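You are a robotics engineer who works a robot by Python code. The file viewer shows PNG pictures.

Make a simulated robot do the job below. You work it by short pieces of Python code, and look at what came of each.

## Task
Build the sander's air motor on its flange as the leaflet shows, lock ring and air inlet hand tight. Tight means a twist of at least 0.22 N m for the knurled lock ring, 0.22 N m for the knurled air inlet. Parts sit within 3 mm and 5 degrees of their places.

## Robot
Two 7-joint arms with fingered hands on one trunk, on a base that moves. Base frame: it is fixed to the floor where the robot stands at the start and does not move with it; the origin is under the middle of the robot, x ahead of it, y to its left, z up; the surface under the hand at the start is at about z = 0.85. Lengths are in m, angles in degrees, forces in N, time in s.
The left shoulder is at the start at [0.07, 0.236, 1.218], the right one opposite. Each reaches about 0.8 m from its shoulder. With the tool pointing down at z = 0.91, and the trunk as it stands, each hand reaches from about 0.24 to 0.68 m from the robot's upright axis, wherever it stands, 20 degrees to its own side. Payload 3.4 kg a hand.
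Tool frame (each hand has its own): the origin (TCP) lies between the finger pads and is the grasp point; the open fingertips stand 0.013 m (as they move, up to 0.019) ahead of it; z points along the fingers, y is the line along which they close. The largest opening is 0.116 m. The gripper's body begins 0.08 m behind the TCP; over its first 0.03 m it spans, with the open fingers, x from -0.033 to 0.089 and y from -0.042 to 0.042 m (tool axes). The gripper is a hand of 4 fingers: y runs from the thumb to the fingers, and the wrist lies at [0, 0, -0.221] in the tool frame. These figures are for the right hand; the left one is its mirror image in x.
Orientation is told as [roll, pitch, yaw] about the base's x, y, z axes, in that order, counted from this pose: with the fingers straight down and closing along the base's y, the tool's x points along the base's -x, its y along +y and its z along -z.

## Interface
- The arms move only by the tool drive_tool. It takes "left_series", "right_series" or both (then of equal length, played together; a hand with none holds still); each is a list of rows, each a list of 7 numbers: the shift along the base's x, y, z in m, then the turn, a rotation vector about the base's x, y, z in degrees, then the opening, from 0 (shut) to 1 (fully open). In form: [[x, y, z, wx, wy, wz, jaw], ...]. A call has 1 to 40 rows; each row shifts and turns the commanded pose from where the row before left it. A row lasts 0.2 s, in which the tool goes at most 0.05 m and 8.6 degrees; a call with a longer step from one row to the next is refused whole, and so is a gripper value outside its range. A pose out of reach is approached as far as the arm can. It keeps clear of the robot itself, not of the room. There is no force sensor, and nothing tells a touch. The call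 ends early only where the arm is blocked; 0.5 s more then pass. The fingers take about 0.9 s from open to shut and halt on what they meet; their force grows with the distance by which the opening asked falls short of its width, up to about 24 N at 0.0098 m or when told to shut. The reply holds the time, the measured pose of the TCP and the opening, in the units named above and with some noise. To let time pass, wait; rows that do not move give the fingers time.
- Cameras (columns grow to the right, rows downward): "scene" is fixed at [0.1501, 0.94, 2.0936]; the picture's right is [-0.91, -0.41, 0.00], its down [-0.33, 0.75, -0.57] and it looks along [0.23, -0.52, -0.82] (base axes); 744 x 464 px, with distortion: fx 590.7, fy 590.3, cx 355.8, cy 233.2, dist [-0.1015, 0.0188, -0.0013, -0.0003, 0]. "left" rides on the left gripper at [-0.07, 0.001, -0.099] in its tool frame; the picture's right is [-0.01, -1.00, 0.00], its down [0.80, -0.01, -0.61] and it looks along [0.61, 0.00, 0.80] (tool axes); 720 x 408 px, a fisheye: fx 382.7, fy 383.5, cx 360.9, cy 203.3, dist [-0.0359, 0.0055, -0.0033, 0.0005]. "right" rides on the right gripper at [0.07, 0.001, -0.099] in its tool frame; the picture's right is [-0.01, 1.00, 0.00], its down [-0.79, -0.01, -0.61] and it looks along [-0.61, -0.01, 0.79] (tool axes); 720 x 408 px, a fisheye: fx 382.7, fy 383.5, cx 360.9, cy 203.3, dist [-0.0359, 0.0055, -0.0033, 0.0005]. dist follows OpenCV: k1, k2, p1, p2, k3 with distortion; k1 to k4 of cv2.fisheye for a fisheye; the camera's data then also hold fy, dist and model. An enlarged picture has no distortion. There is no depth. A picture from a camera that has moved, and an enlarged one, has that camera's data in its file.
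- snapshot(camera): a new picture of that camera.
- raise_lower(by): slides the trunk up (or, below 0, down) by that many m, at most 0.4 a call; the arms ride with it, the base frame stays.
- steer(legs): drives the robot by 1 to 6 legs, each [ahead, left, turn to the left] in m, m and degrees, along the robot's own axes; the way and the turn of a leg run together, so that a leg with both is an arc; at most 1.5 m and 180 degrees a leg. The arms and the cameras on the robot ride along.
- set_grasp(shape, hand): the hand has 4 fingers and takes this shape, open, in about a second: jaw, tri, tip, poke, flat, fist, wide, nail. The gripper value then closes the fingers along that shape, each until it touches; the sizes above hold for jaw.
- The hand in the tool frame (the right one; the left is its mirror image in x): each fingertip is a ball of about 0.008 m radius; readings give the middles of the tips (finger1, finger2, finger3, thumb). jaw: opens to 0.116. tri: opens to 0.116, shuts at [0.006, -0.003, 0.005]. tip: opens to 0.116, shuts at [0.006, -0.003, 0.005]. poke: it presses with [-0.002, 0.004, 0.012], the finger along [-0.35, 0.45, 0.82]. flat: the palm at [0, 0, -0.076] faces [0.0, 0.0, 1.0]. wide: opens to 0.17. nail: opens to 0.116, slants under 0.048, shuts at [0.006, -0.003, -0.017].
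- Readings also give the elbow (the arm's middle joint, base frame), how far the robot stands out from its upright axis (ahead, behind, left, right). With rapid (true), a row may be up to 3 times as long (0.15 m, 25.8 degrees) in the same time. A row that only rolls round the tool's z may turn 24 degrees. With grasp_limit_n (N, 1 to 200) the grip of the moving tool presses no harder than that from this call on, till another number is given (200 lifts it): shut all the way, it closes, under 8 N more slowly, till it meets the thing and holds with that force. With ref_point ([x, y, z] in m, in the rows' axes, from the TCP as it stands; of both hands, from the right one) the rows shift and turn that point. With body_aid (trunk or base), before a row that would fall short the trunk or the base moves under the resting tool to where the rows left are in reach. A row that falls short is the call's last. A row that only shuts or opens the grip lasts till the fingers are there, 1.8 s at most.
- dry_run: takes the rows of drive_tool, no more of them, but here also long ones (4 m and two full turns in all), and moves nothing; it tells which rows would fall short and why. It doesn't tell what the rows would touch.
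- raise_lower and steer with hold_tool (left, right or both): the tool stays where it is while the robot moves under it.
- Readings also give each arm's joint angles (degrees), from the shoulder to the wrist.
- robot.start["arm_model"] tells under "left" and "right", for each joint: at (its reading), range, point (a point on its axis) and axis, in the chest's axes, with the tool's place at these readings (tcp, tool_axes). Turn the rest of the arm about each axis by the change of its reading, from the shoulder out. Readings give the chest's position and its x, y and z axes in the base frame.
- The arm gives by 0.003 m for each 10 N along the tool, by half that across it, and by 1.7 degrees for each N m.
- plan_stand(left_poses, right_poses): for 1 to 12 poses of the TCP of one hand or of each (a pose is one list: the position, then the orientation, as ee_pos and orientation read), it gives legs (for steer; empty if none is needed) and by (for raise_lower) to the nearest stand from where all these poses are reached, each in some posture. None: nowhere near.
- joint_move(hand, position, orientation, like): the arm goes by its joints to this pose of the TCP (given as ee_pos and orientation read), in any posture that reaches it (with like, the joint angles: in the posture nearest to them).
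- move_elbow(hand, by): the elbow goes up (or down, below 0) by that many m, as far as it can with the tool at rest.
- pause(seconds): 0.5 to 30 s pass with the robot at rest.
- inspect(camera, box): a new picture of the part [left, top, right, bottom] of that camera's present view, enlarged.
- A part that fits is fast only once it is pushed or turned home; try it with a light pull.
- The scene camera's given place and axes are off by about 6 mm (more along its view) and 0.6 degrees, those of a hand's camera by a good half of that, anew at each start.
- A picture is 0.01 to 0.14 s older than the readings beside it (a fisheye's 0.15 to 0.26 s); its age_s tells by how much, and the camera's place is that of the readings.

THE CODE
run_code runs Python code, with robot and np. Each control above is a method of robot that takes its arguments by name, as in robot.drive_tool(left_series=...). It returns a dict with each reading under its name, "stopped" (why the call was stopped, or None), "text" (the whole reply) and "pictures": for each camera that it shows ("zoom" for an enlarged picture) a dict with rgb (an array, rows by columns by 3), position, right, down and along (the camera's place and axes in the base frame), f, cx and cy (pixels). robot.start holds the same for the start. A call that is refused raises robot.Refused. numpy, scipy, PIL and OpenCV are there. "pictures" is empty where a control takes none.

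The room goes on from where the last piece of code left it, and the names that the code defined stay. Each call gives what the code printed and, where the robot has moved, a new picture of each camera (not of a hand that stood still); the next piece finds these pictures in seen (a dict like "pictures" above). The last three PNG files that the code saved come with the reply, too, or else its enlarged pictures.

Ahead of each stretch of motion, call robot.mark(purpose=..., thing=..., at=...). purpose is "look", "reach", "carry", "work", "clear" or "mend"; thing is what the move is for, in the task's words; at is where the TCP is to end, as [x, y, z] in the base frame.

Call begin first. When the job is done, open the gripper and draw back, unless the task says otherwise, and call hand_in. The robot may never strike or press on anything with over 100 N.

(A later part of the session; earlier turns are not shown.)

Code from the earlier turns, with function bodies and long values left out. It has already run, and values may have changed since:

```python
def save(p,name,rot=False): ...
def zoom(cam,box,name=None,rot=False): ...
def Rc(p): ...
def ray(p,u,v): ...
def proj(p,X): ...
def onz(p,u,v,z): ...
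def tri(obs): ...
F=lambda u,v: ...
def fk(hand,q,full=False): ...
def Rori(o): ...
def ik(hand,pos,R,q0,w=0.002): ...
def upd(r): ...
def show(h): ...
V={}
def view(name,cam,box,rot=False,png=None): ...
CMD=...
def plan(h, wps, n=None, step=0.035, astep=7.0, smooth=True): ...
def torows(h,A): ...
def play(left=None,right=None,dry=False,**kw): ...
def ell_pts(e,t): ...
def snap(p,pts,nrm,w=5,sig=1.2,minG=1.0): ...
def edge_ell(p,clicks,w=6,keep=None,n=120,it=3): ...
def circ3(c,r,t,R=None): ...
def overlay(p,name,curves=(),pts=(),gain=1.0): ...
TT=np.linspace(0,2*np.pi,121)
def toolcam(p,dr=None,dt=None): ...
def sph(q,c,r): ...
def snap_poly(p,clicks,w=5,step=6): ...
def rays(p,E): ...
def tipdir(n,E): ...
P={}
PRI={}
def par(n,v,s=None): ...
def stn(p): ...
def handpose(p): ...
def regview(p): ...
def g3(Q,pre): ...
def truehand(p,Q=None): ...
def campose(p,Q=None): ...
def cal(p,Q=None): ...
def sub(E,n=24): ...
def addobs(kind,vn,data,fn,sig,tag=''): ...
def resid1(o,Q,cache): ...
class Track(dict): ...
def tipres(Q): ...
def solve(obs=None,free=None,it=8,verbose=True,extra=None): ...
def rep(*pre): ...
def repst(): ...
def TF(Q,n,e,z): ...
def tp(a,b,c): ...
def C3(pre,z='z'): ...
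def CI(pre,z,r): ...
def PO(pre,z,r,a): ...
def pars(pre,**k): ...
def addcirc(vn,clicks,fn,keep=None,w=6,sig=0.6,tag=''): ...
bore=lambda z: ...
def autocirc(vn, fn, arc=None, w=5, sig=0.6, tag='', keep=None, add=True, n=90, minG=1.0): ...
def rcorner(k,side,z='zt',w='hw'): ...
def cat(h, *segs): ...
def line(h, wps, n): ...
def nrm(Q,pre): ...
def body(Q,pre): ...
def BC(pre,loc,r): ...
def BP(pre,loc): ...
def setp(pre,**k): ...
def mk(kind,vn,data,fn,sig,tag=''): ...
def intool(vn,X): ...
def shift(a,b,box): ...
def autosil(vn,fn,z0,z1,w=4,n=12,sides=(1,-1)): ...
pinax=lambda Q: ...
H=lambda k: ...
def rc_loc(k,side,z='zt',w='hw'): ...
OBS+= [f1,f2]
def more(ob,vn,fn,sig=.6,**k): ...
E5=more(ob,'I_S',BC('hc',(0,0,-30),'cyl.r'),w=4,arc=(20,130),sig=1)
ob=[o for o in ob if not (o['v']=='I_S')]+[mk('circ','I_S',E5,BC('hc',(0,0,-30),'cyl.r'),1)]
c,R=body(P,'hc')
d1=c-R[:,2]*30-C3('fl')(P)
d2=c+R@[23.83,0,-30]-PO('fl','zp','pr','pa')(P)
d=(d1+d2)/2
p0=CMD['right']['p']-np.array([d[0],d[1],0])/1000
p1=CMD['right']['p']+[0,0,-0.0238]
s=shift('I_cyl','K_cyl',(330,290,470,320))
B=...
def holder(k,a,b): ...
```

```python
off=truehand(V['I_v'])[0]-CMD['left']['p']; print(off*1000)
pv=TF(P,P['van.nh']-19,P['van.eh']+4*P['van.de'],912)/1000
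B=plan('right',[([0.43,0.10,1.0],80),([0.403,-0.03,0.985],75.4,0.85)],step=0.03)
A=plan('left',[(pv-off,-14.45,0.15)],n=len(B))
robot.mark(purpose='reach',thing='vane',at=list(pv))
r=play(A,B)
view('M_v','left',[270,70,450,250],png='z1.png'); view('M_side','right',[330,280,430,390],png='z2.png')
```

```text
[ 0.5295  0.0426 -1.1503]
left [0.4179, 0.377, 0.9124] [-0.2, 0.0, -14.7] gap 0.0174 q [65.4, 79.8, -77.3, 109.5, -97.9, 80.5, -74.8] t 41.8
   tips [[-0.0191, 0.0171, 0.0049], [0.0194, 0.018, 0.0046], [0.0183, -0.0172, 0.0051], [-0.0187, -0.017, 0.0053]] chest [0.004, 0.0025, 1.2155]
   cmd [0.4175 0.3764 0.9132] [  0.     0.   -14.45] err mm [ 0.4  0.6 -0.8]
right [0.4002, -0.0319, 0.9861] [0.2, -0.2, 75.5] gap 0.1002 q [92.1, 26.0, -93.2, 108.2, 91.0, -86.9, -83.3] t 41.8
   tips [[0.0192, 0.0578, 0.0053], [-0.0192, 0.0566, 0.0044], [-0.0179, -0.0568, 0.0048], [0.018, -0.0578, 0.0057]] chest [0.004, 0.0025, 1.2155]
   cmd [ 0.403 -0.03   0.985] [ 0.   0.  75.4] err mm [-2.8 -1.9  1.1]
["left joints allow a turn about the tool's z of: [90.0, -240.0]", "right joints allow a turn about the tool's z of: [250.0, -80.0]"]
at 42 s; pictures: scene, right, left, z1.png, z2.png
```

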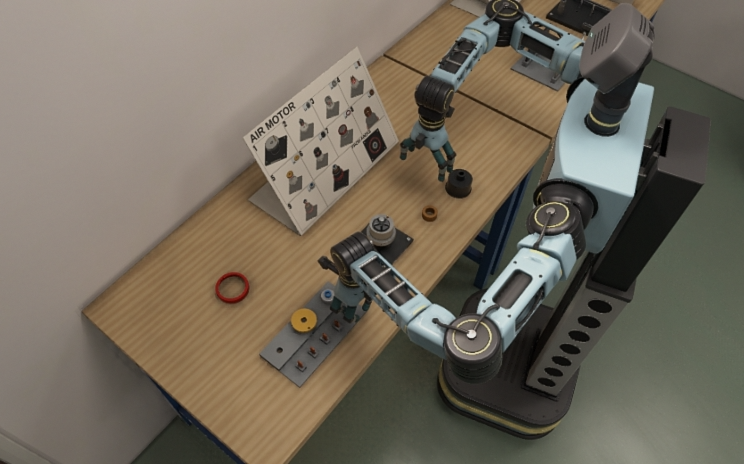

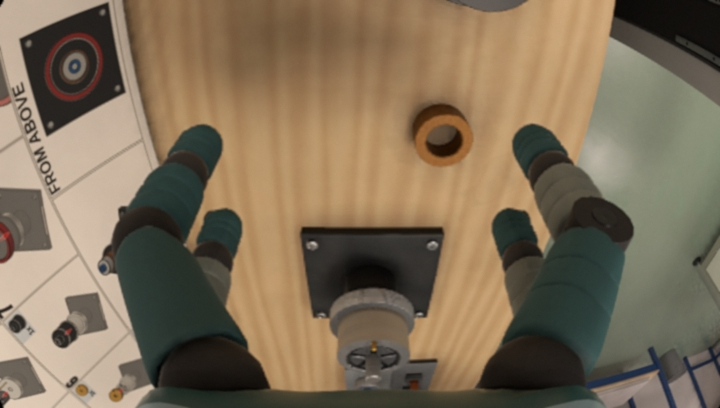

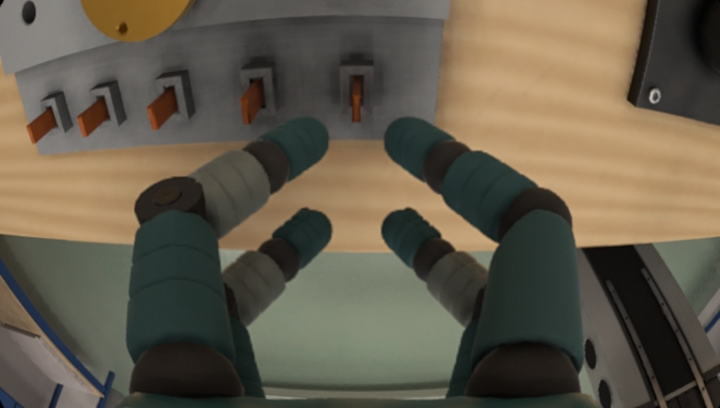

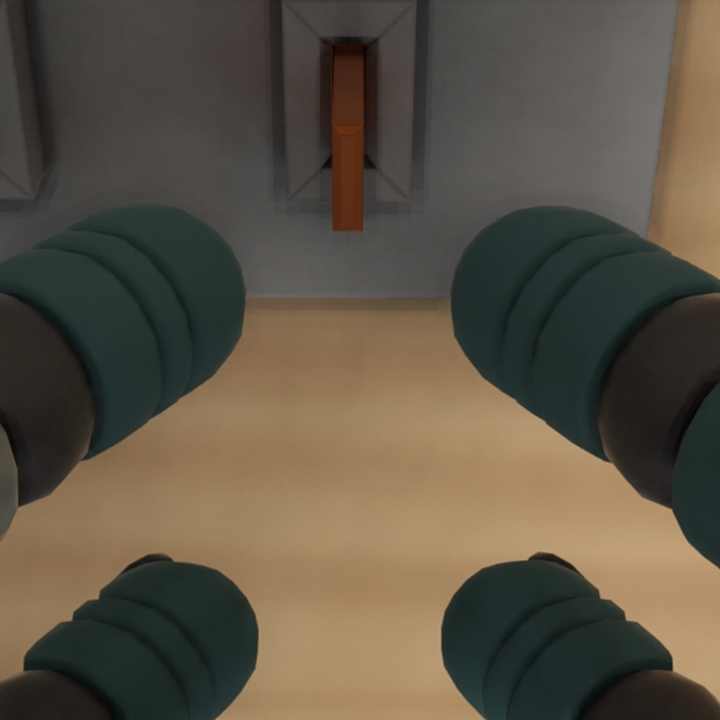

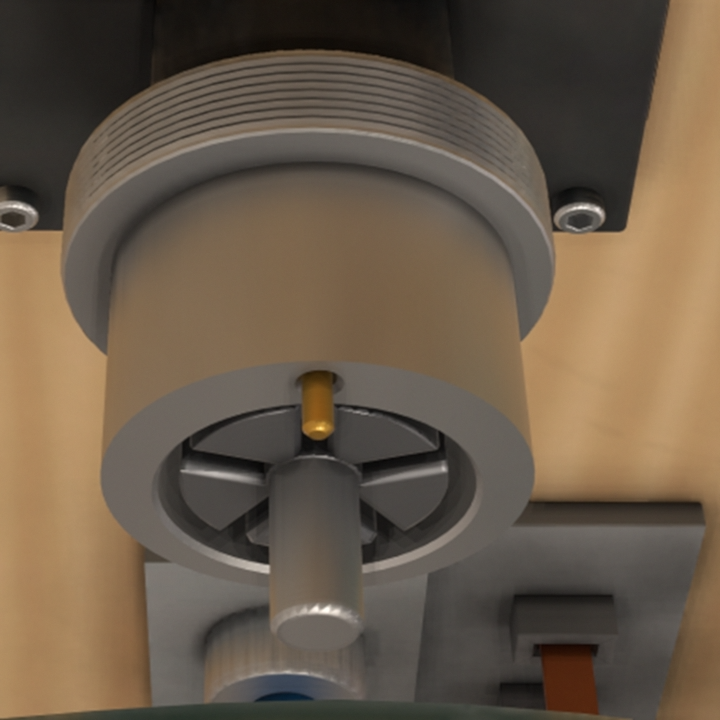

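```python
q=cal('M_v'); regview(V['M_v'])
a=onz(q,347.5,125,0.8848)*1000; b=onz(q,347.5,230,0.8848)*1000; print(a,b,np.linalg.norm(a-b),intool('M_v',(a+b)/2), 'model',intool('M_v',TF(P,P['van.nh'],P['van.eh']+4*P['van.de'],885)))
# depth check from the holder's width
h1=onz(q,289,199,0.8648); h2=onz(q,410,200,0.8648); print('holder w',np.linalg.norm(h1-h2)*1000,2*P['van.hw'])
t,R=truehand(V['M_v']); print('off',(t-CMD['left']['p'])*1000)
loc=intool('M_v',(a+b)/2)
d=R@(loc-np.array([-19,0,0.7]))/1000; print(d*1000)
addcirc('M_side',[(101,480),(318,361),(534,470),(170,398),(470,393),(170,552),(470,548)],lambda Q:(C3('as')(Q),Q['cyl.r']),w=3,tag='as',keep=lambda u,v:not(262<u<370 and v>500))
addobs('pt','M_side',(317,433),PO('fl','zp','pr','pa'),2,'pin')
```

```text
[442.7847 370.9066 884.8   ] [432.6382 373.4894 884.8   ] 10.470005721776195 [-19.8319   0.4682  26.6536] model [-18.7058  -0.3211  26.4616]
holder w 13.348727361884379 13.570103729721755
off [ 1.0512  0.3555 -1.597 ]
[  0.7784   0.202  -25.9587]
at 42 s; pictures: none, as the robot has not moved
```

```python
p1=CMD['left']['p']+np.array([0.4,0.1,-26.2])/1000
robot.mark(purpose='reach',thing='vane',at=list(p1))
r=play(plan('left',[(p1,None,0.1)],step=0.012))
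view('N_v0','left',[300,80,415,190],png='z1.png')
r=play(plan('left',[(None,None,0)]),grasp_limit_n=5)
view('N_v1','left',[300,80,415,190],png='z2.png')
```

```text
left [0.4173, 0.3769, 0.8863] [-0.2, 0.1, -14.7] gap 0.0095 q [62.8, 78.6, -78.7, 108.0, -99.9, 77.0, -74.6] t 43.1
   tips [[-0.0187, 0.0136, 0.0038], [0.0185, 0.0121, 0.0047], [0.0191, -0.0123, 0.0047], [-0.019, -0.013, 0.0051]] chest [0.0039, 0.0023, 1.2155]
   cmd [0.4179 0.3765 0.887 ] [  0.     0.   -14.45] err mm [-0.6  0.4 -0.7]
["left joints allow a turn about the tool's z of: [90.0, -240.0]"]
left [0.4176, 0.377, 0.8864] [-0.1, 0.0, -14.7] gap 0.0 q [62.8, 78.6, -78.7, 108.0, -99.9, 77.0, -74.6] t 44.2
   tips [[-0.0184, 0.0071, 0.0036], [0.0189, 0.0062, 0.0041], [0.0192, -0.0062, 0.004], [-0.0193, -0.0065, 0.0037]] chest [0.004, 0.0024, 1.2155]
   cmd [0.4179 0.3765 0.887 ] [  0.     0.   -14.45] err mm [-0.3  0.5 -0.6]
["left joints allow a turn about the tool's z of: [90.0, -240.0]"]
at 44 s; pictures: scene, left, z1.png, z2.png
```

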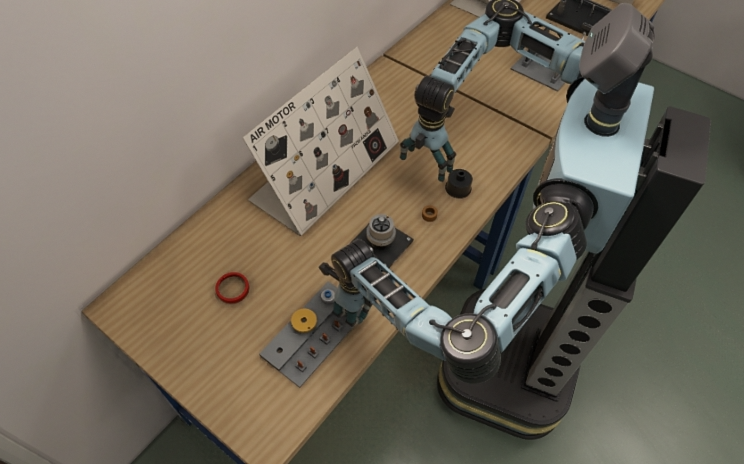

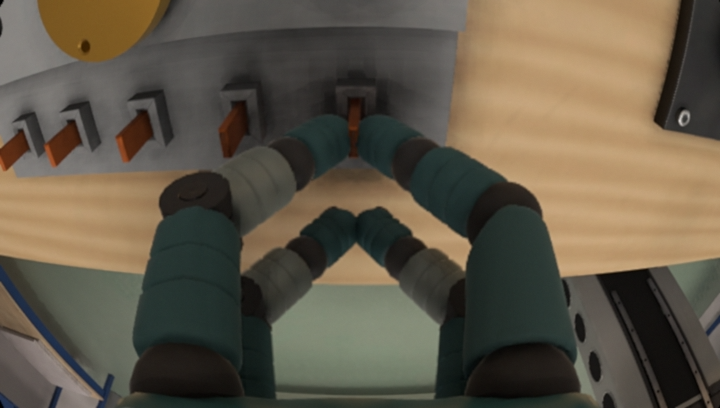

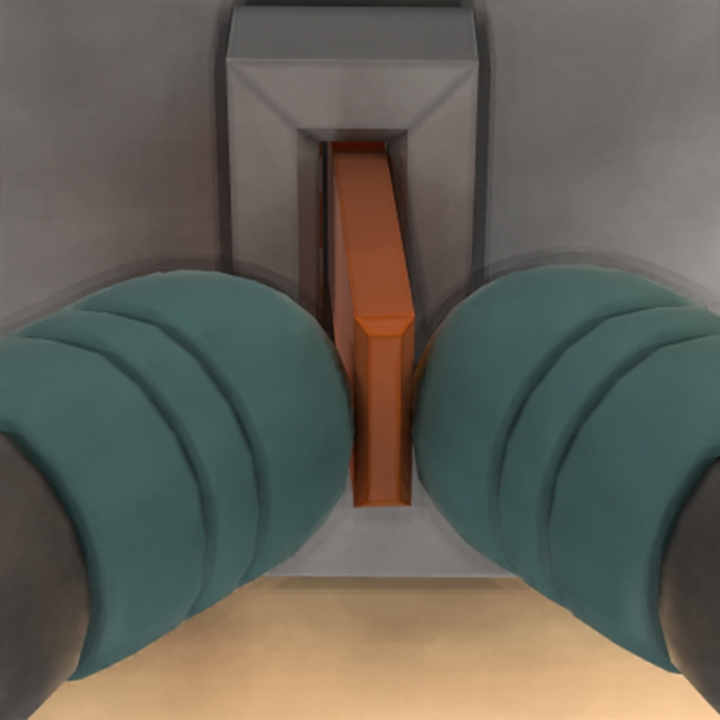

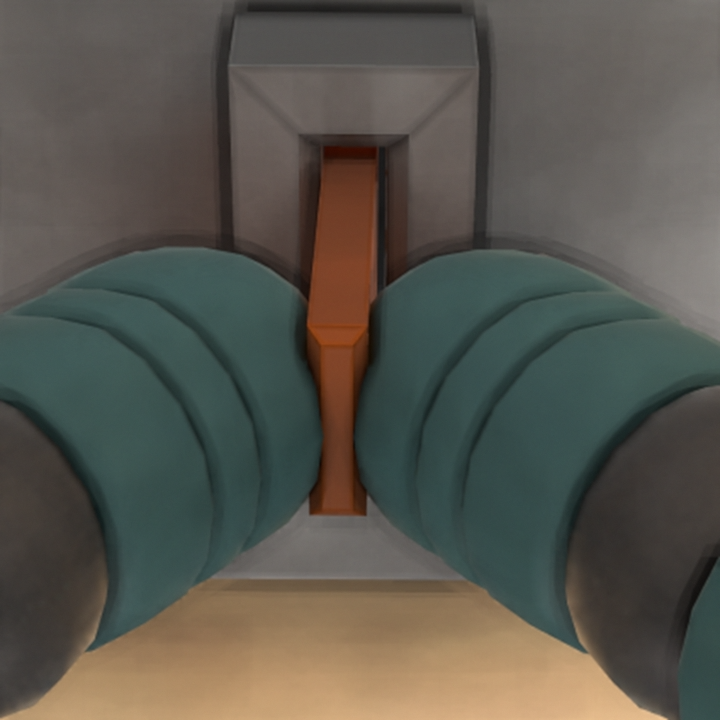

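```python
AX=np.array([P['as.x'],P['as.y']])
def slotpose(ang,z,rad=13.0,xin=-19.0):
    a=np.radians(ang); return np.r_[AX+(rad+xin)*np.array([np.cos(a),np.sin(a)]),z]/1000
offF=np.array([0.4,0.7,-0.4])/1000
p0=CMD['left']['p'].copy(); a=-33
A=cat('left',([(p0+[0,0,0.016],)],dict(step=0.008)),([(p0+[0,0,0.075],),(slotpose(a,1003)+[0,0.05,0],a),(slotpose(a,1003)-offF,a),(slotpose(a,979)-offF,a)],dict(step=0.026)))
print(A[:,:3].round(3))
robot.mark(purpose='carry',thing='vane',at=list(slotpose(a,979)))
r=play(A)
view('O_v','left',[300,55,415,175],png='z1.png'); view('O_side','right',[335,325,420,400],png='z2.png'); view('O_w','left',[260,40,460,220],png='z3.png')
```

```text
[[0.418 0.377 0.891]
 [0.418 0.377 0.899]
 [0.418 0.377 0.903]
 [0.418 0.377 0.916]
 [0.418 0.376 0.941]
 [0.419 0.364 0.961]
 [0.422 0.342 0.97 ]
 [0.425 0.318 0.976]
 [0.428 0.295 0.982]
 [0.431 0.271 0.988]
 [0.434 0.248 0.994]
 [0.437 0.224 0.999]
 [0.439 0.2   1.003]
 [0.439 0.176 1.003]
 [0.439 0.16  0.99 ]
 [0.439 0.16  0.979]]
left [0.4397, 0.1588, 0.9799] [0.0, 0.0, -33.0] gap 0.0 q [73.4, 46.0, -73.3, 111.3, -99.2, 98.4, -60.1] t 48.4
   tips [[-0.0194, 0.009, 0.0047], [0.0189, 0.0062, 0.0041], [0.0192, -0.0062, 0.004], [-0.019, -0.0058, 0.0053]] chest [0.0044, 0.0013, 1.215]
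   cmd [0.4387 0.1599 0.9794] [  0.   0. -33.] err mm [ 1.  -1.1  0.5]
["left joints allow a turn about the tool's z of: [110.0, -230.0]"]
at 48 s; pictures: scene, left, z1.png, z2.png, z3.png
```

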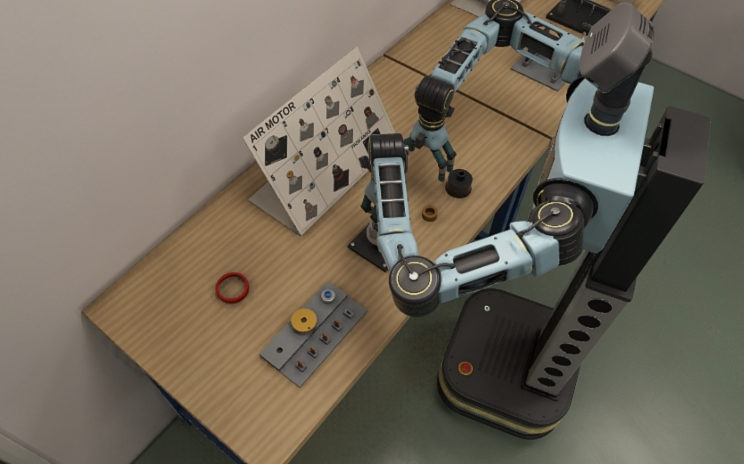

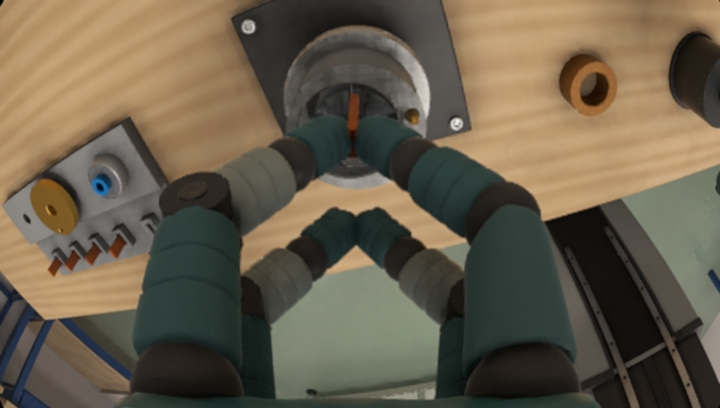

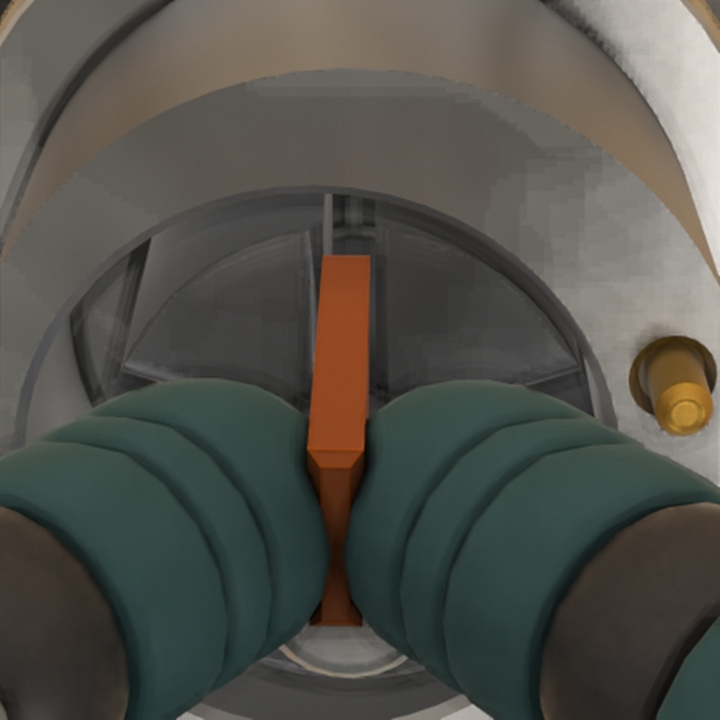

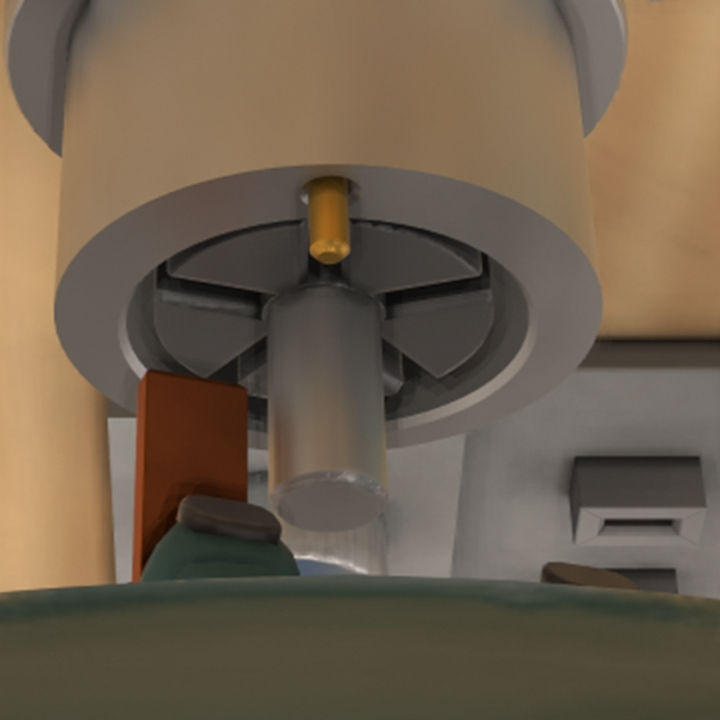

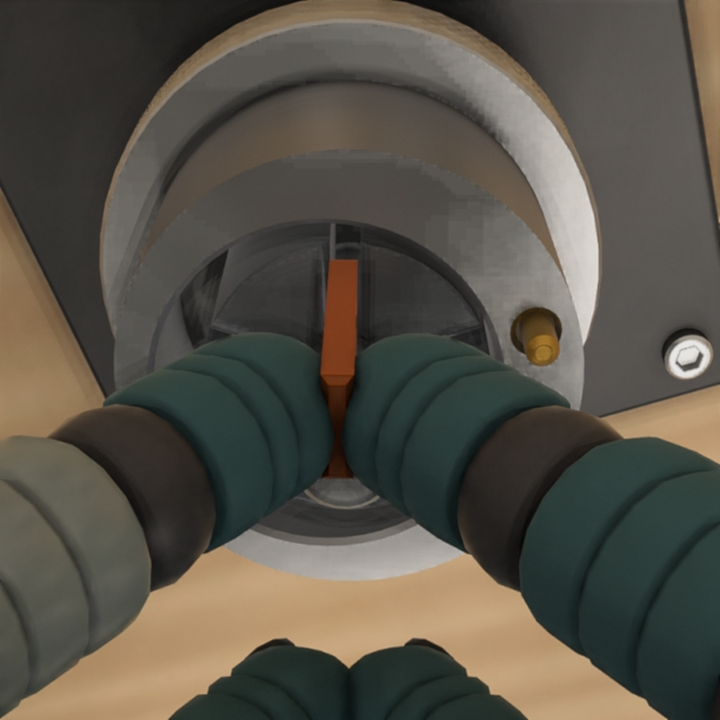

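```python
ASC=lambda Q:(C3('as')(Q),Q['cyl.r'])
Ea=autocirc('O_v',ASC,arc=(-85,20),w=10,add=False); addobs('circ','O_v',sub(Ea),ASC,.8,'as')
addobs('pt','O_v',(683,410),PO('fl','zp','pr','pa'),1.5,'pin')
Eb=autocirc('O_w',ASC,arc=[(-125,55),(120,175)],w=5,tag='as')
Ec=autocirc('O_side',ASC,arc=[(-195,15)],w=4,tag='as')
solve(); rep('as','fl')
W,T_,LV=10.26,3.0,29.3
def VP(sx,sy,z): return BP('hv',(sx*W/2,sy*T_/2,z))
setp('hv',x=455,y=150,z=950,nx=0,ny=0,a=-33)
ob=[mk('pt','O_v',uv,VP(*k),1.5,str(k)) for uv,k in [((322,255),(1,1,0)),((370,255),(1,-1,0)),((308,450),(1,1,LV)),((364,451),(1,-1,LV)),((311,624),(-1,1,LV)),((362,625),(-1,-1,LV))]]
ob+=[mk('pt','O_side',uv,VP(*k),2,str(k)) for uv,k in [((147,370),(1,-1,0)),((247,388),(-1,-1,0)),((139,381),(1,1,0))]]
solve(ob,['hv.']); rep('hv')
def vrep():
    c,R=body(P,'hv'); d=c-C3('as')(P); print('bottom centre: r %.2f ang %.2f z %.2f  vane yaw %.1f'%(np.hypot(*d[:2]),np.degrees(np.arctan2(d[1],d[0])),d[2],P['hv.a']),'tilt radial/tang',np.degrees([R[:2,2]@d[:2]/np.hypot(*d[:2]),R[:2,2]@[-d[1],d[0]]/np.hypot(*d[:2])]).round(1)); return c,R
c,R=vrep()
def slots(a0,zt=None):
    cv=[]; c=C3('as')(P).copy(); c[2]-=0.2
    for k in range(5):
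        a=np.radians(a0+72*k); u=np.array([np.cos(a),np.sin(a),0]); v=np.array([-u[1],u[0],0])
        for s in (1,-1): cv.append(np.array([c+u*6.5+v*s*2.75,c+u*17.55+v*s*2.75])/1000)
    return cv
def vbox():
    c,R=body(P,'hv'); k=lambda z:[c+R@[sx*W/2,sy*T_/2,z] for sx,sy in ((1,1),(1,-1),(-1,-1),(-1,1),(1,1))]
    return [np.array(k(0))/1000,np.array(k(LV))/1000]
cv=slots(-105)+vbox()+[circ3(C3('as')(P)/1000,0.029,TT)]
overlay(cal('O_v'),'z1.png',cv,gain=1.6); overlay(cal('O_side'),'z2.png',cv,gain=1.6); overlay(cal('L_cyl'),'z3.png',slots(-105),gain=1.8)
```

```text
rms/sig 0.72 bad: ["s_tray:('n2', 'e2', 'zU'):2.6", "r_tray:('n1', 'e2', 'zT'):3.3", 'B_rot:rb:1.7', 'O_v:pin:2.6', 'O_w:as:1.2']
as.x=443.90(0.28)  as.y=157.43(0.29)  as.z=940.46(0.43)
fl.x=444.56(0.28)  fl.y=157.20(0.28)  fl.z=910.46(0.43)  fl.r=35.26(0.04)  fl.rh=7.02(0.02)  fl.pr=23.88(0.12)  fl.pa=-104.93(0.11)  fl.zp=947.03(0.44)  fl.rp=1.94(0.02)
rms/sig 0.86 bad: []
hv.x=456.72(0.07)  hv.y=149.77(0.09)  hv.z=949.99(0.13)  hv.nx=1.19(0.17)  hv.ny=-0.27(0.17)  hv.a=-32.97(0.44)
bottom centre: r 14.94 ang -30.85 z 9.53  vane yaw -33.0 tilt radial/tang [1.2 0.4]
at 48 s; pictures: z1.png, z2.png, z3.png
```

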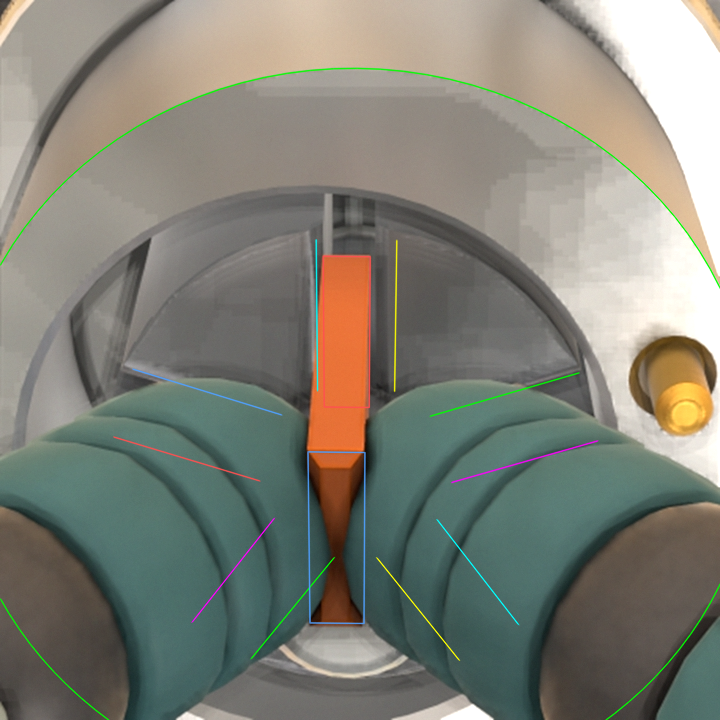

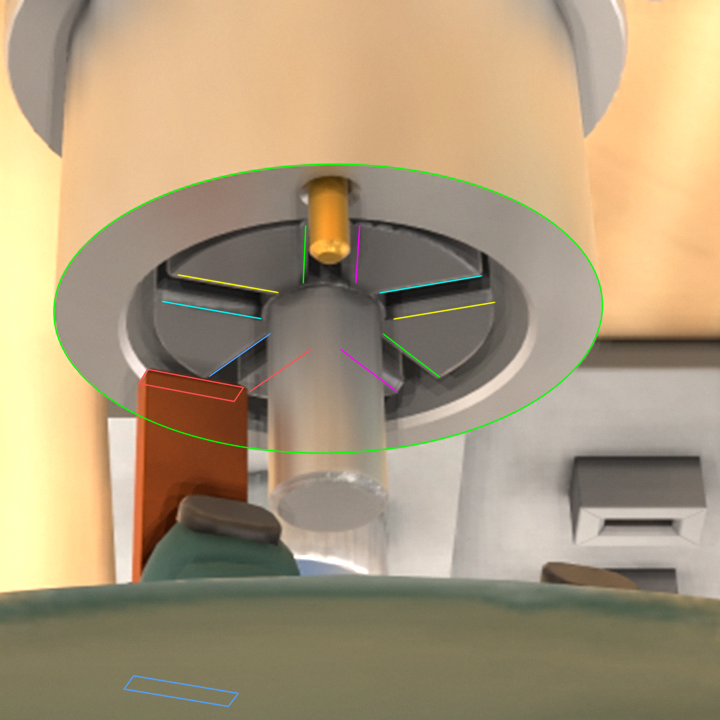

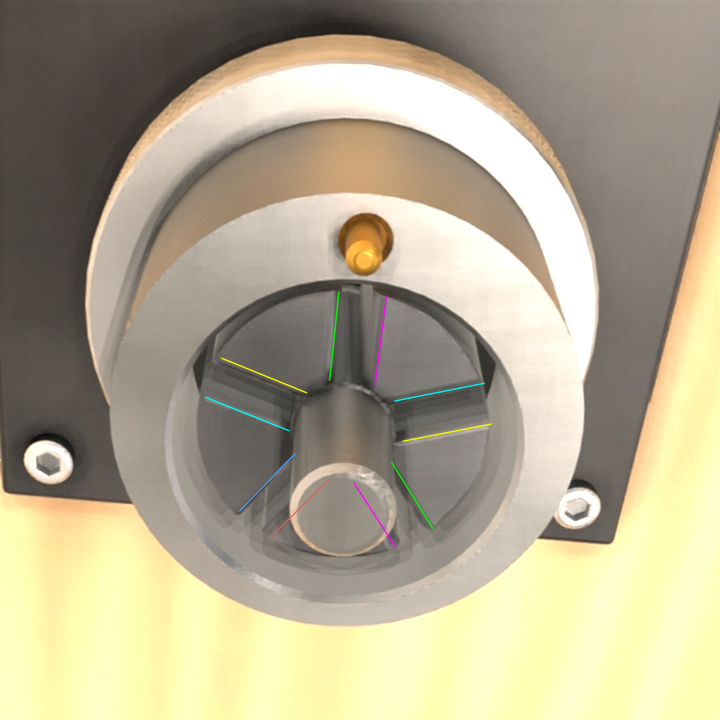

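```python
setp('ro',x=444.5,y=157.2,z=940.2,a=-104.5,nx=0,ny=0); PRI['ro.nx']=(0,0.01); PRI['ro.ny']=(0,0.01)
def RC(k,s):
    l=rc_loc(k,s); return BP('ro',(l[0],l[1],0))
obr=[mk('pt','O_v',uv,RC(*k),2.5,str(k)) for uv,k in [((306,232),(1,1)),((387,228),(1,-1)),((122,371),(2,-1)),((580,367),(0,1))]]
obr+=[mk('pt','O_side',uv,RC(*k),2,str(k)) for uv,k in [((168,275),(1,-1)),((156,304),(1,1)),((482,276),(4,1)),((494,302),(4,-1)),((443,378),(3,1)),((207,378),(2,-1))]]
solve(obr,['ro.']); rep('ro')
def vdelta(k,rad):
    c,R=body(P,'hv'); a=np.radians(P['ro.a']+72*k); u=np.array([np.cos(a),np.sin(a)]); v=np.array([-u[1],u[0]]); d=c[:2]-[P['ro.x'],P['ro.y']]
    print('slot',k,'ang %.1f'%np.degrees(a),'radial %.2f tang %.2f height %.2f yaw err %.1f'%(d@u,d@v,c[2]-P['ro.z'],(P['hv.a']-np.degrees(a)+90)%180-90),'tilt',np.degrees([R[:2,2]@u,R[:2,2]@v]).round(1))
    return np.r_[u*rad-d,0]/1000,c[2]-P['ro.z']
d,hgt=vdelta(1,12.9); print(d*1000)
p0=CMD['left']['p']+d
A=cat('left',([(p0+[0,0,-(hgt-3)/1000],)],dict(n=2)),([(p0+[0,0,-(hgt+13)/1000],)],dict(step=0.004)))
robot.mark(purpose='carry',thing='vane',at=list(A[-1,:3]))
r=play(A)
view('P_v','left',[300,55,415,175],png='z1.png'); view('P_side','right',[335,325,420,400],png='z2.png');
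```

```text
rms/sig 1.43 bad: ['O_v:(1, -1):4.5', 'O_v:(0, 1):4.2', 'O_side:(1, -1):3.4', 'O_side:(4, 1):3.8', 'O_side:(3, 1):3.5']
rot.x=539.15(0.49)  rot.y=519.67(0.41)  rot.zs=914.04(0.58)  rot.rs=4.90(0.00)  rot.r=17.78(0.08)  rot.zt=894.80(0.62)  rot.zb=865.10(0.71)  rot.a=-104.78(0.21)  rot.hw=2.73(0.07)  rot.hs=1.95(0.10)  rot.rsh=5.92(0.02)  rot.zc=913.34(0.57)  ro.x=444.29(0.07)  ro.y=157.41(0.13)  ro.z=940.39(0.12)  ro.a=-103.77(0.32)  ro.nx=0.00(0.01)  ro.ny=-0.00(0.01)
slot 1 ang -31.8 radial 14.59 tang 0.06 height 9.61 yaw err -1.2 tilt [1.2 0.4]
[-1.4689  0.8444  0.    ]
left [0.4379, 0.1606, 0.956] [0.0, 0.0, -33.0] gap 0.0 q [71.2, 46.5, -74.8, 111.3, -101.7, 95.9, -60.6] t 50.2
   tips [[-0.0194, 0.009, 0.0047], [0.0189, 0.0062, 0.0041], [0.0192, -0.0062, 0.004], [-0.019, -0.0058, 0.0053]] chest [0.0044, 0.0012, 1.215]
   cmd [0.4373 0.1608 0.9568] [  0.   0. -33.] err mm [ 0.6 -0.2 -0.8]
["left joints allow a turn about the tool's z of: [110.0, -240.0]"]
at 50 s; pictures: scene, left, z1.png, z2.png
```

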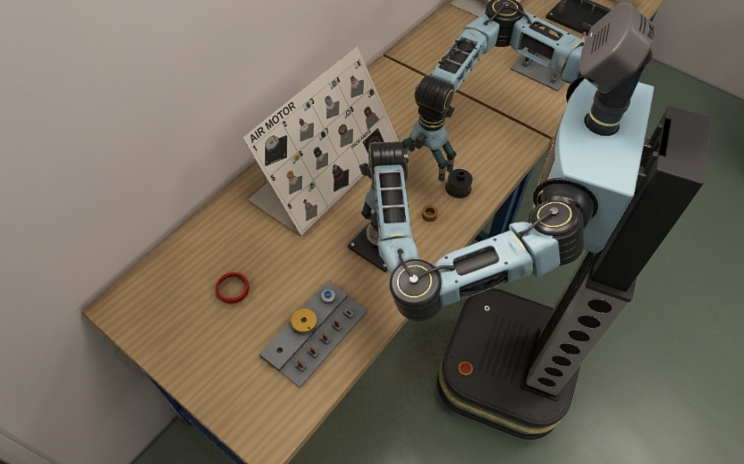

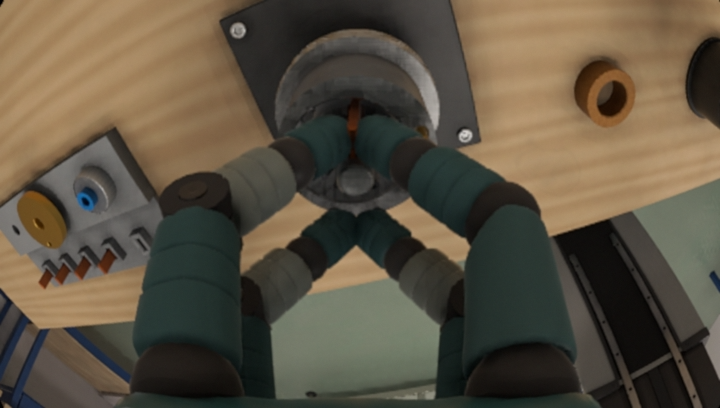

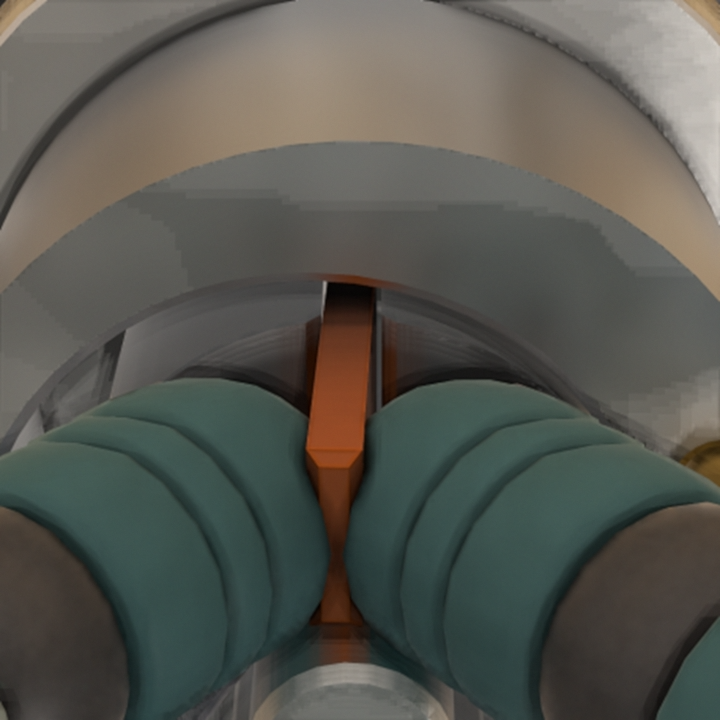

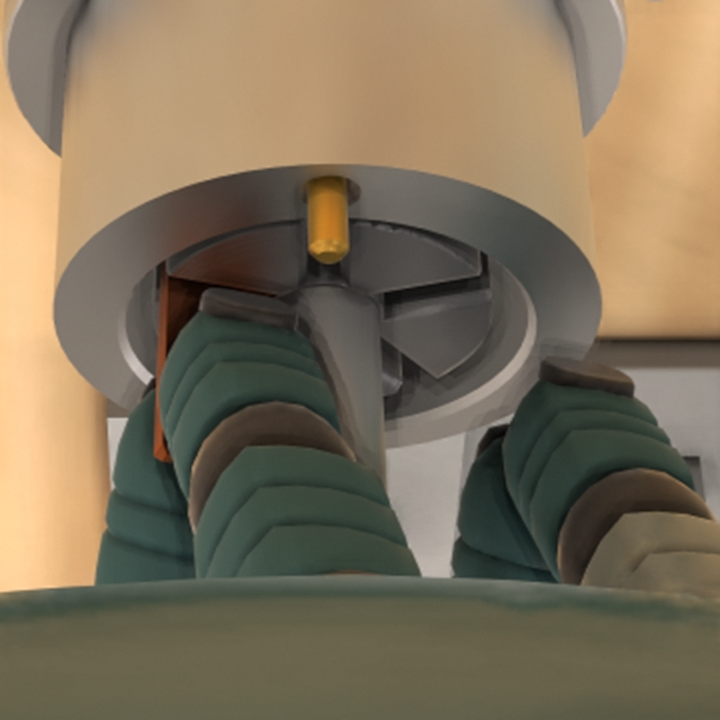

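```python
p0=CMD['left']['p'].copy()
robot.mark(purpose='clear',thing='vane',at=list(p0+[0,0,0.035]))
A=cat('left',([(None,None,0.08)],dict(n=2)),([(p0+[0,0,0.035],None,0.13)],dict(step=0.018)))
r=play(A)
view('Q_v','left',[300,45,415,165],png='z1.png'); view('Q_side','right',[335,325,420,400],png='z2.png');
```

```text
left [0.4383, 0.1602, 0.9922] [0.1, 0.0, -33.0] gap 0.015 q [74.3, 46.4, -72.3, 111.9, -98.0, 99.7, -59.9] t 52.5
   tips [[-0.0191, 0.0153, 0.0052], [0.0192, 0.0157, 0.0044], [0.019, -0.0155, 0.0045], [-0.019, -0.0158, 0.0045]] chest [0.0045, 0.0013, 1.215]
   cmd [0.4373 0.1608 0.9918] [  0.   0. -33.] err mm [ 1.  -0.6  0.4]
["left joints allow a turn about the tool's z of: [110.0, -230.0]"]
at 53 s; pictures: scene, left, z1.png, z2.png
```

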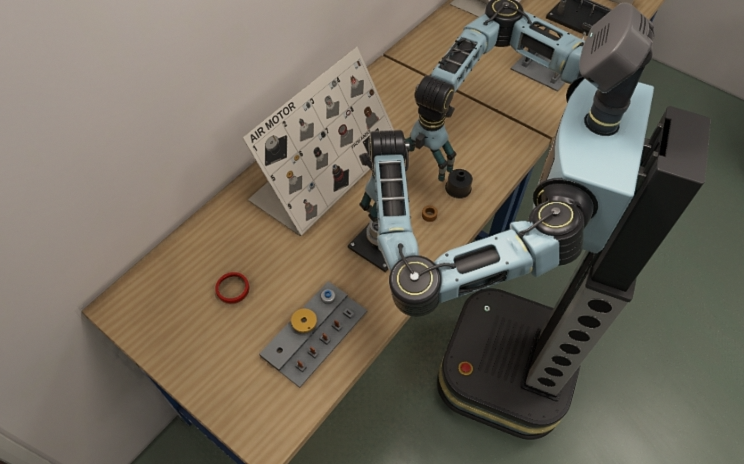

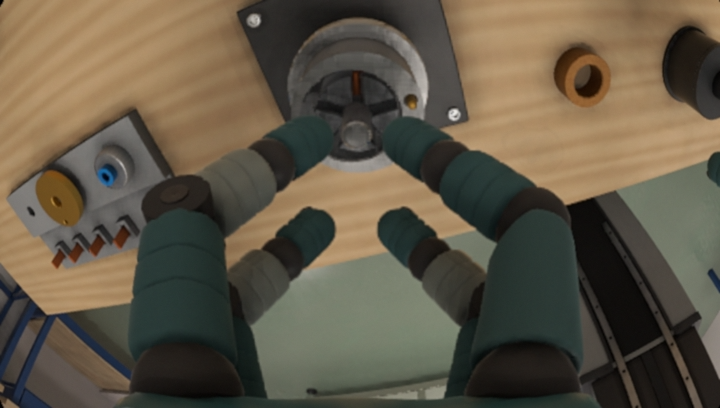

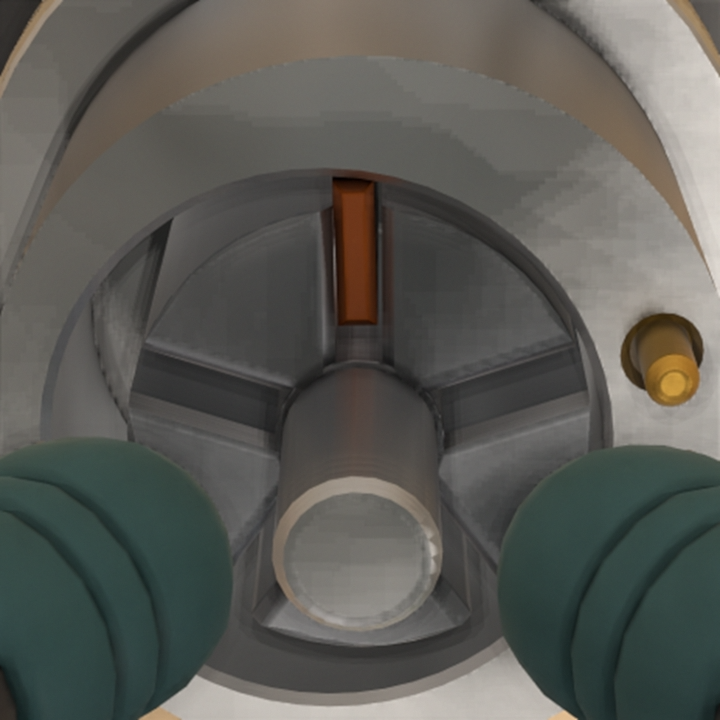

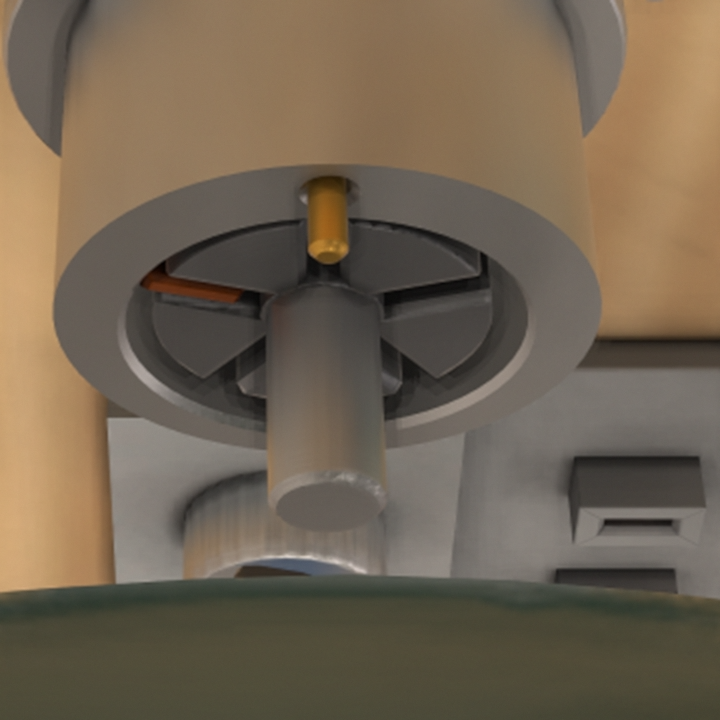

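```python
Ea=autocirc('Q_v',ASC,arc=(-85,20),w=10,add=False); addobs('circ','Q_v',sub(Ea),ASC,.8,'as')
addobs('pt','Q_v',(672,383),PO('fl','zp','pr','pa'),1.5,'pin')
solve([o for o in OBS if o['v']=='Q_v'],[stn(V['Q_v'])])
qa,qb=cal('Q_v'),cal('Q_side')
view('Q_v2','left',[335,62,380,107],png='z1.png')
for a,b in [((377,324),(241,290)),((339,324),(236,302))]:
    X,e=tri([(qa,*a),(qb,*b)]); X*=1000; d=X-[P['ro.x'],P['ro.y'],P['ro.z']]; print(X,e,np.hypot(*d[:2]),np.degrees(np.arctan2(d[1],d[0])),d[2])
for z in (0.9403,0.9393):
  for uv in [(358,324),(354,180),(357,360),(333,208)]:
    d=onz(qa,*uv,z)*1000-[P['ro.x'],P['ro.y'],P['ro.z']]; print(z,uv,np.hypot(*d[:2]).round(2))
zoom('scene',[343,72,371,100],'z2.png'); zoom('scene',[280,165,310,197],'z3.png')
```

```text
rms/sig 7.99 bad: ['Q_v:as:2.6', 'Q_v:pin:21.2']
[450.7193 151.9377 940.0127] [1.25, 1.25] 8.444282225592536 -40.38768906690435 -0.3734807986119222
[452.0394 154.4627 939.7342] [1.12, 1.12] 8.292968938072425 -20.81153411851212 -0.6519883035977045
0.9403 (358, 324) 7.15
0.9403 (354, 180) 17.8
0.9403 (357, 360) 4.35
0.9403 (333, 208) 15.91
0.9393 (358, 324) 6.76
0.9393 (354, 180) 17.48
0.9393 (357, 360) 3.95
0.9393 (333, 208) 15.58
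at 53 s; pictures: z1.png, z2.png, z3.png
```

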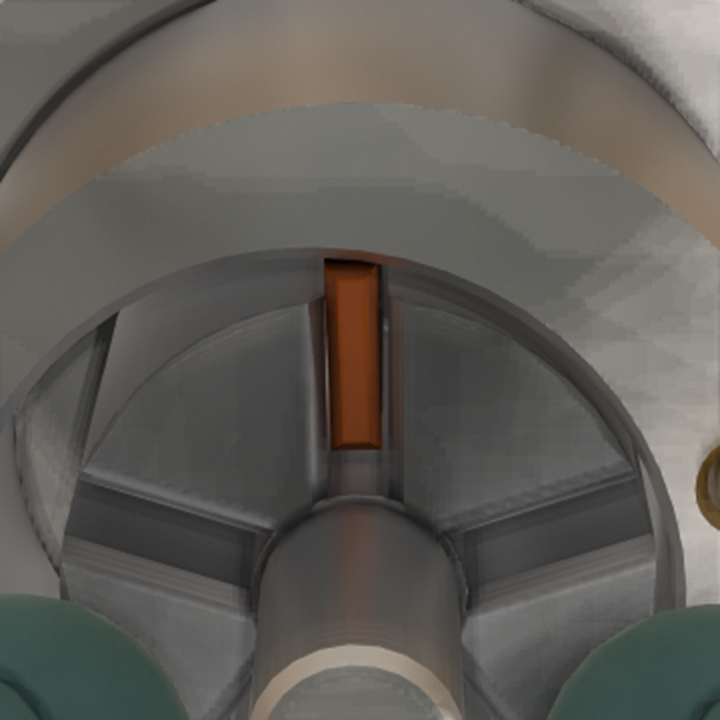

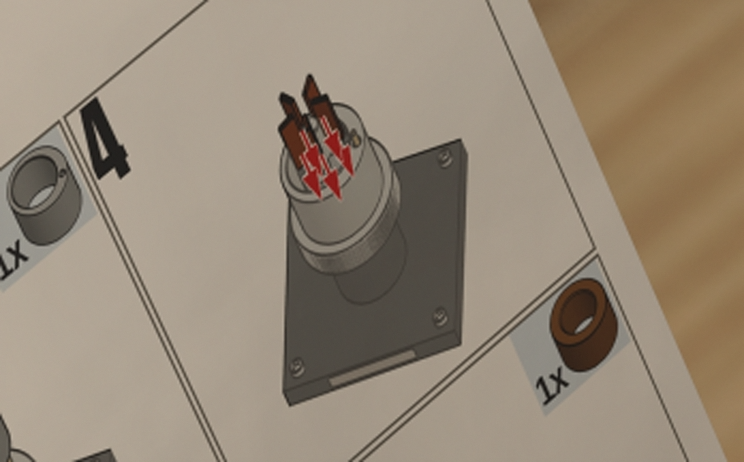

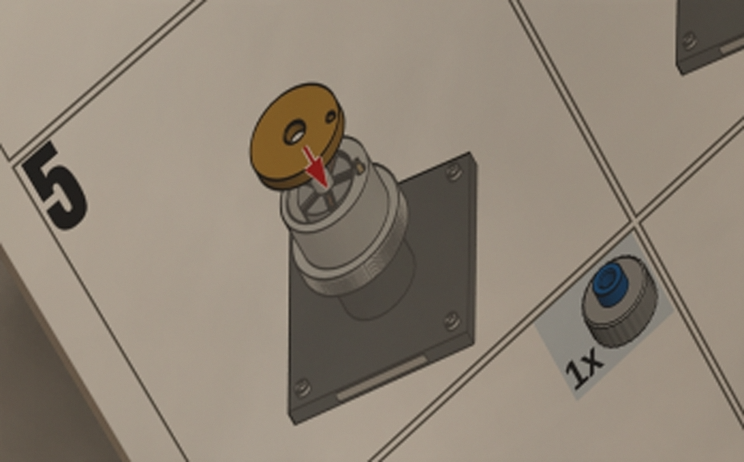

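```python
OBS[:]=[o for o in OBS if o['v']!='Q_v']
for n in list(PRI):
    if '@' in n and n.split('.')[-1][0]=='t': PRI[n]=(0,0.9)
def regview(p):
    s=stn(p)
    if s is None: return
    for k in 'xyz':
        if f'{s}.t{k}' not in P: par(f'{s}.t{k}',0,0.9); par(f'{s}.r{k}',0,0.05)
def reg(vn,pin,arcs,w=8):
    s=stn(V[vn]); o=[mk('pt',vn,pin,PO('fl','zp','pr','pa'),1.5,'pin')]
    solve(o,[s],verbose=False)
    for ww in (w,3):
        E=autocirc(vn,ASC,arc=arcs,w=ww,add=False); oo=o+[mk('circ',vn,sub(E,30),ASC,.8,'as')]; solve(oo,[s],verbose=(ww==3))
    print(s,g3(P,s+'.t').round(2)); return oo,E
oo,E=reg('Q_v',(672,383),[(-85,20),(125,170)])
qa=cal('Q_v')
for uv in [(358,324),(354,180),(357,360),(333,208)]:
    d=onz(qa,*uv,0.9399)*1000-[P['ro.x'],P['ro.y'],P['ro.z']]; print(uv,np.hypot(*d[:2]).round(2))
c,R=body(P,'hv'); print('vane in tool',intool('O_v',c),intool('O_v',c+R[:,2]*LV))
G4=np.array([0.4179,0.3765,0.887]); EU=np.array([-np.sin(np.radians(-14.45)),np.cos(np.radians(-14.45)),0]); NU=np.array([EU[1],-EU[0],0])
def to_vane(i,dz=0.0015):
    g=G4+EU*0.04197*(4-i)+[0,0,dz]+NU*0.0005
    p0=CMD['left']['p']
    A=cat('left',([(p0+EU*0.05+[0,0,0.005],None,0.15),(g+[0,0,0.065],-14.45,0.15),(g+[0,0,0.015],-14.45,0.15)],dict(step=0.035)),([(g,)],dict(step=0.008)))
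    robot.mark(purpose='reach',thing='vane',at=list(g)); return play(A)
r=to_vane(3)
view('R_v','left',[300,80,415,190],png='z1.png');
```

```text
rms/sig 0.94 bad: []
l@0.4968,0.1241,1.0898 [ 1.1  -0.94 -0.56]
(358, 324) 9.3
(354, 180) 19.99
(357, 360) 6.49
(333, 208) 18.07
vane in tool [-19.3943   1.1399  29.9049] [-19.8785   1.3437   0.6096]
left [0.4273, 0.4172, 0.8872] [-0.1, 0.0, -14.7] gap 0.0166 q [58.0, 78.9, -73.2, 100.4, -98.5, 76.5, -83.1] t 55.6
   tips [[-0.0184, 0.0167, 0.0043], [0.0193, 0.017, 0.0052], [0.0187, -0.0158, 0.0046], [-0.0191, -0.0168, 0.0036]] chest [0.0034, 0.0014, 1.2198]
   cmd [0.4289 0.417  0.8885] [  0.     0.   -14.45] err mm [-1.6  0.2 -1.3]
["left joints allow a turn about the tool's z of: [90.0, -250.0]"]
at 56 s; pictures: scene, left, z1.png
```

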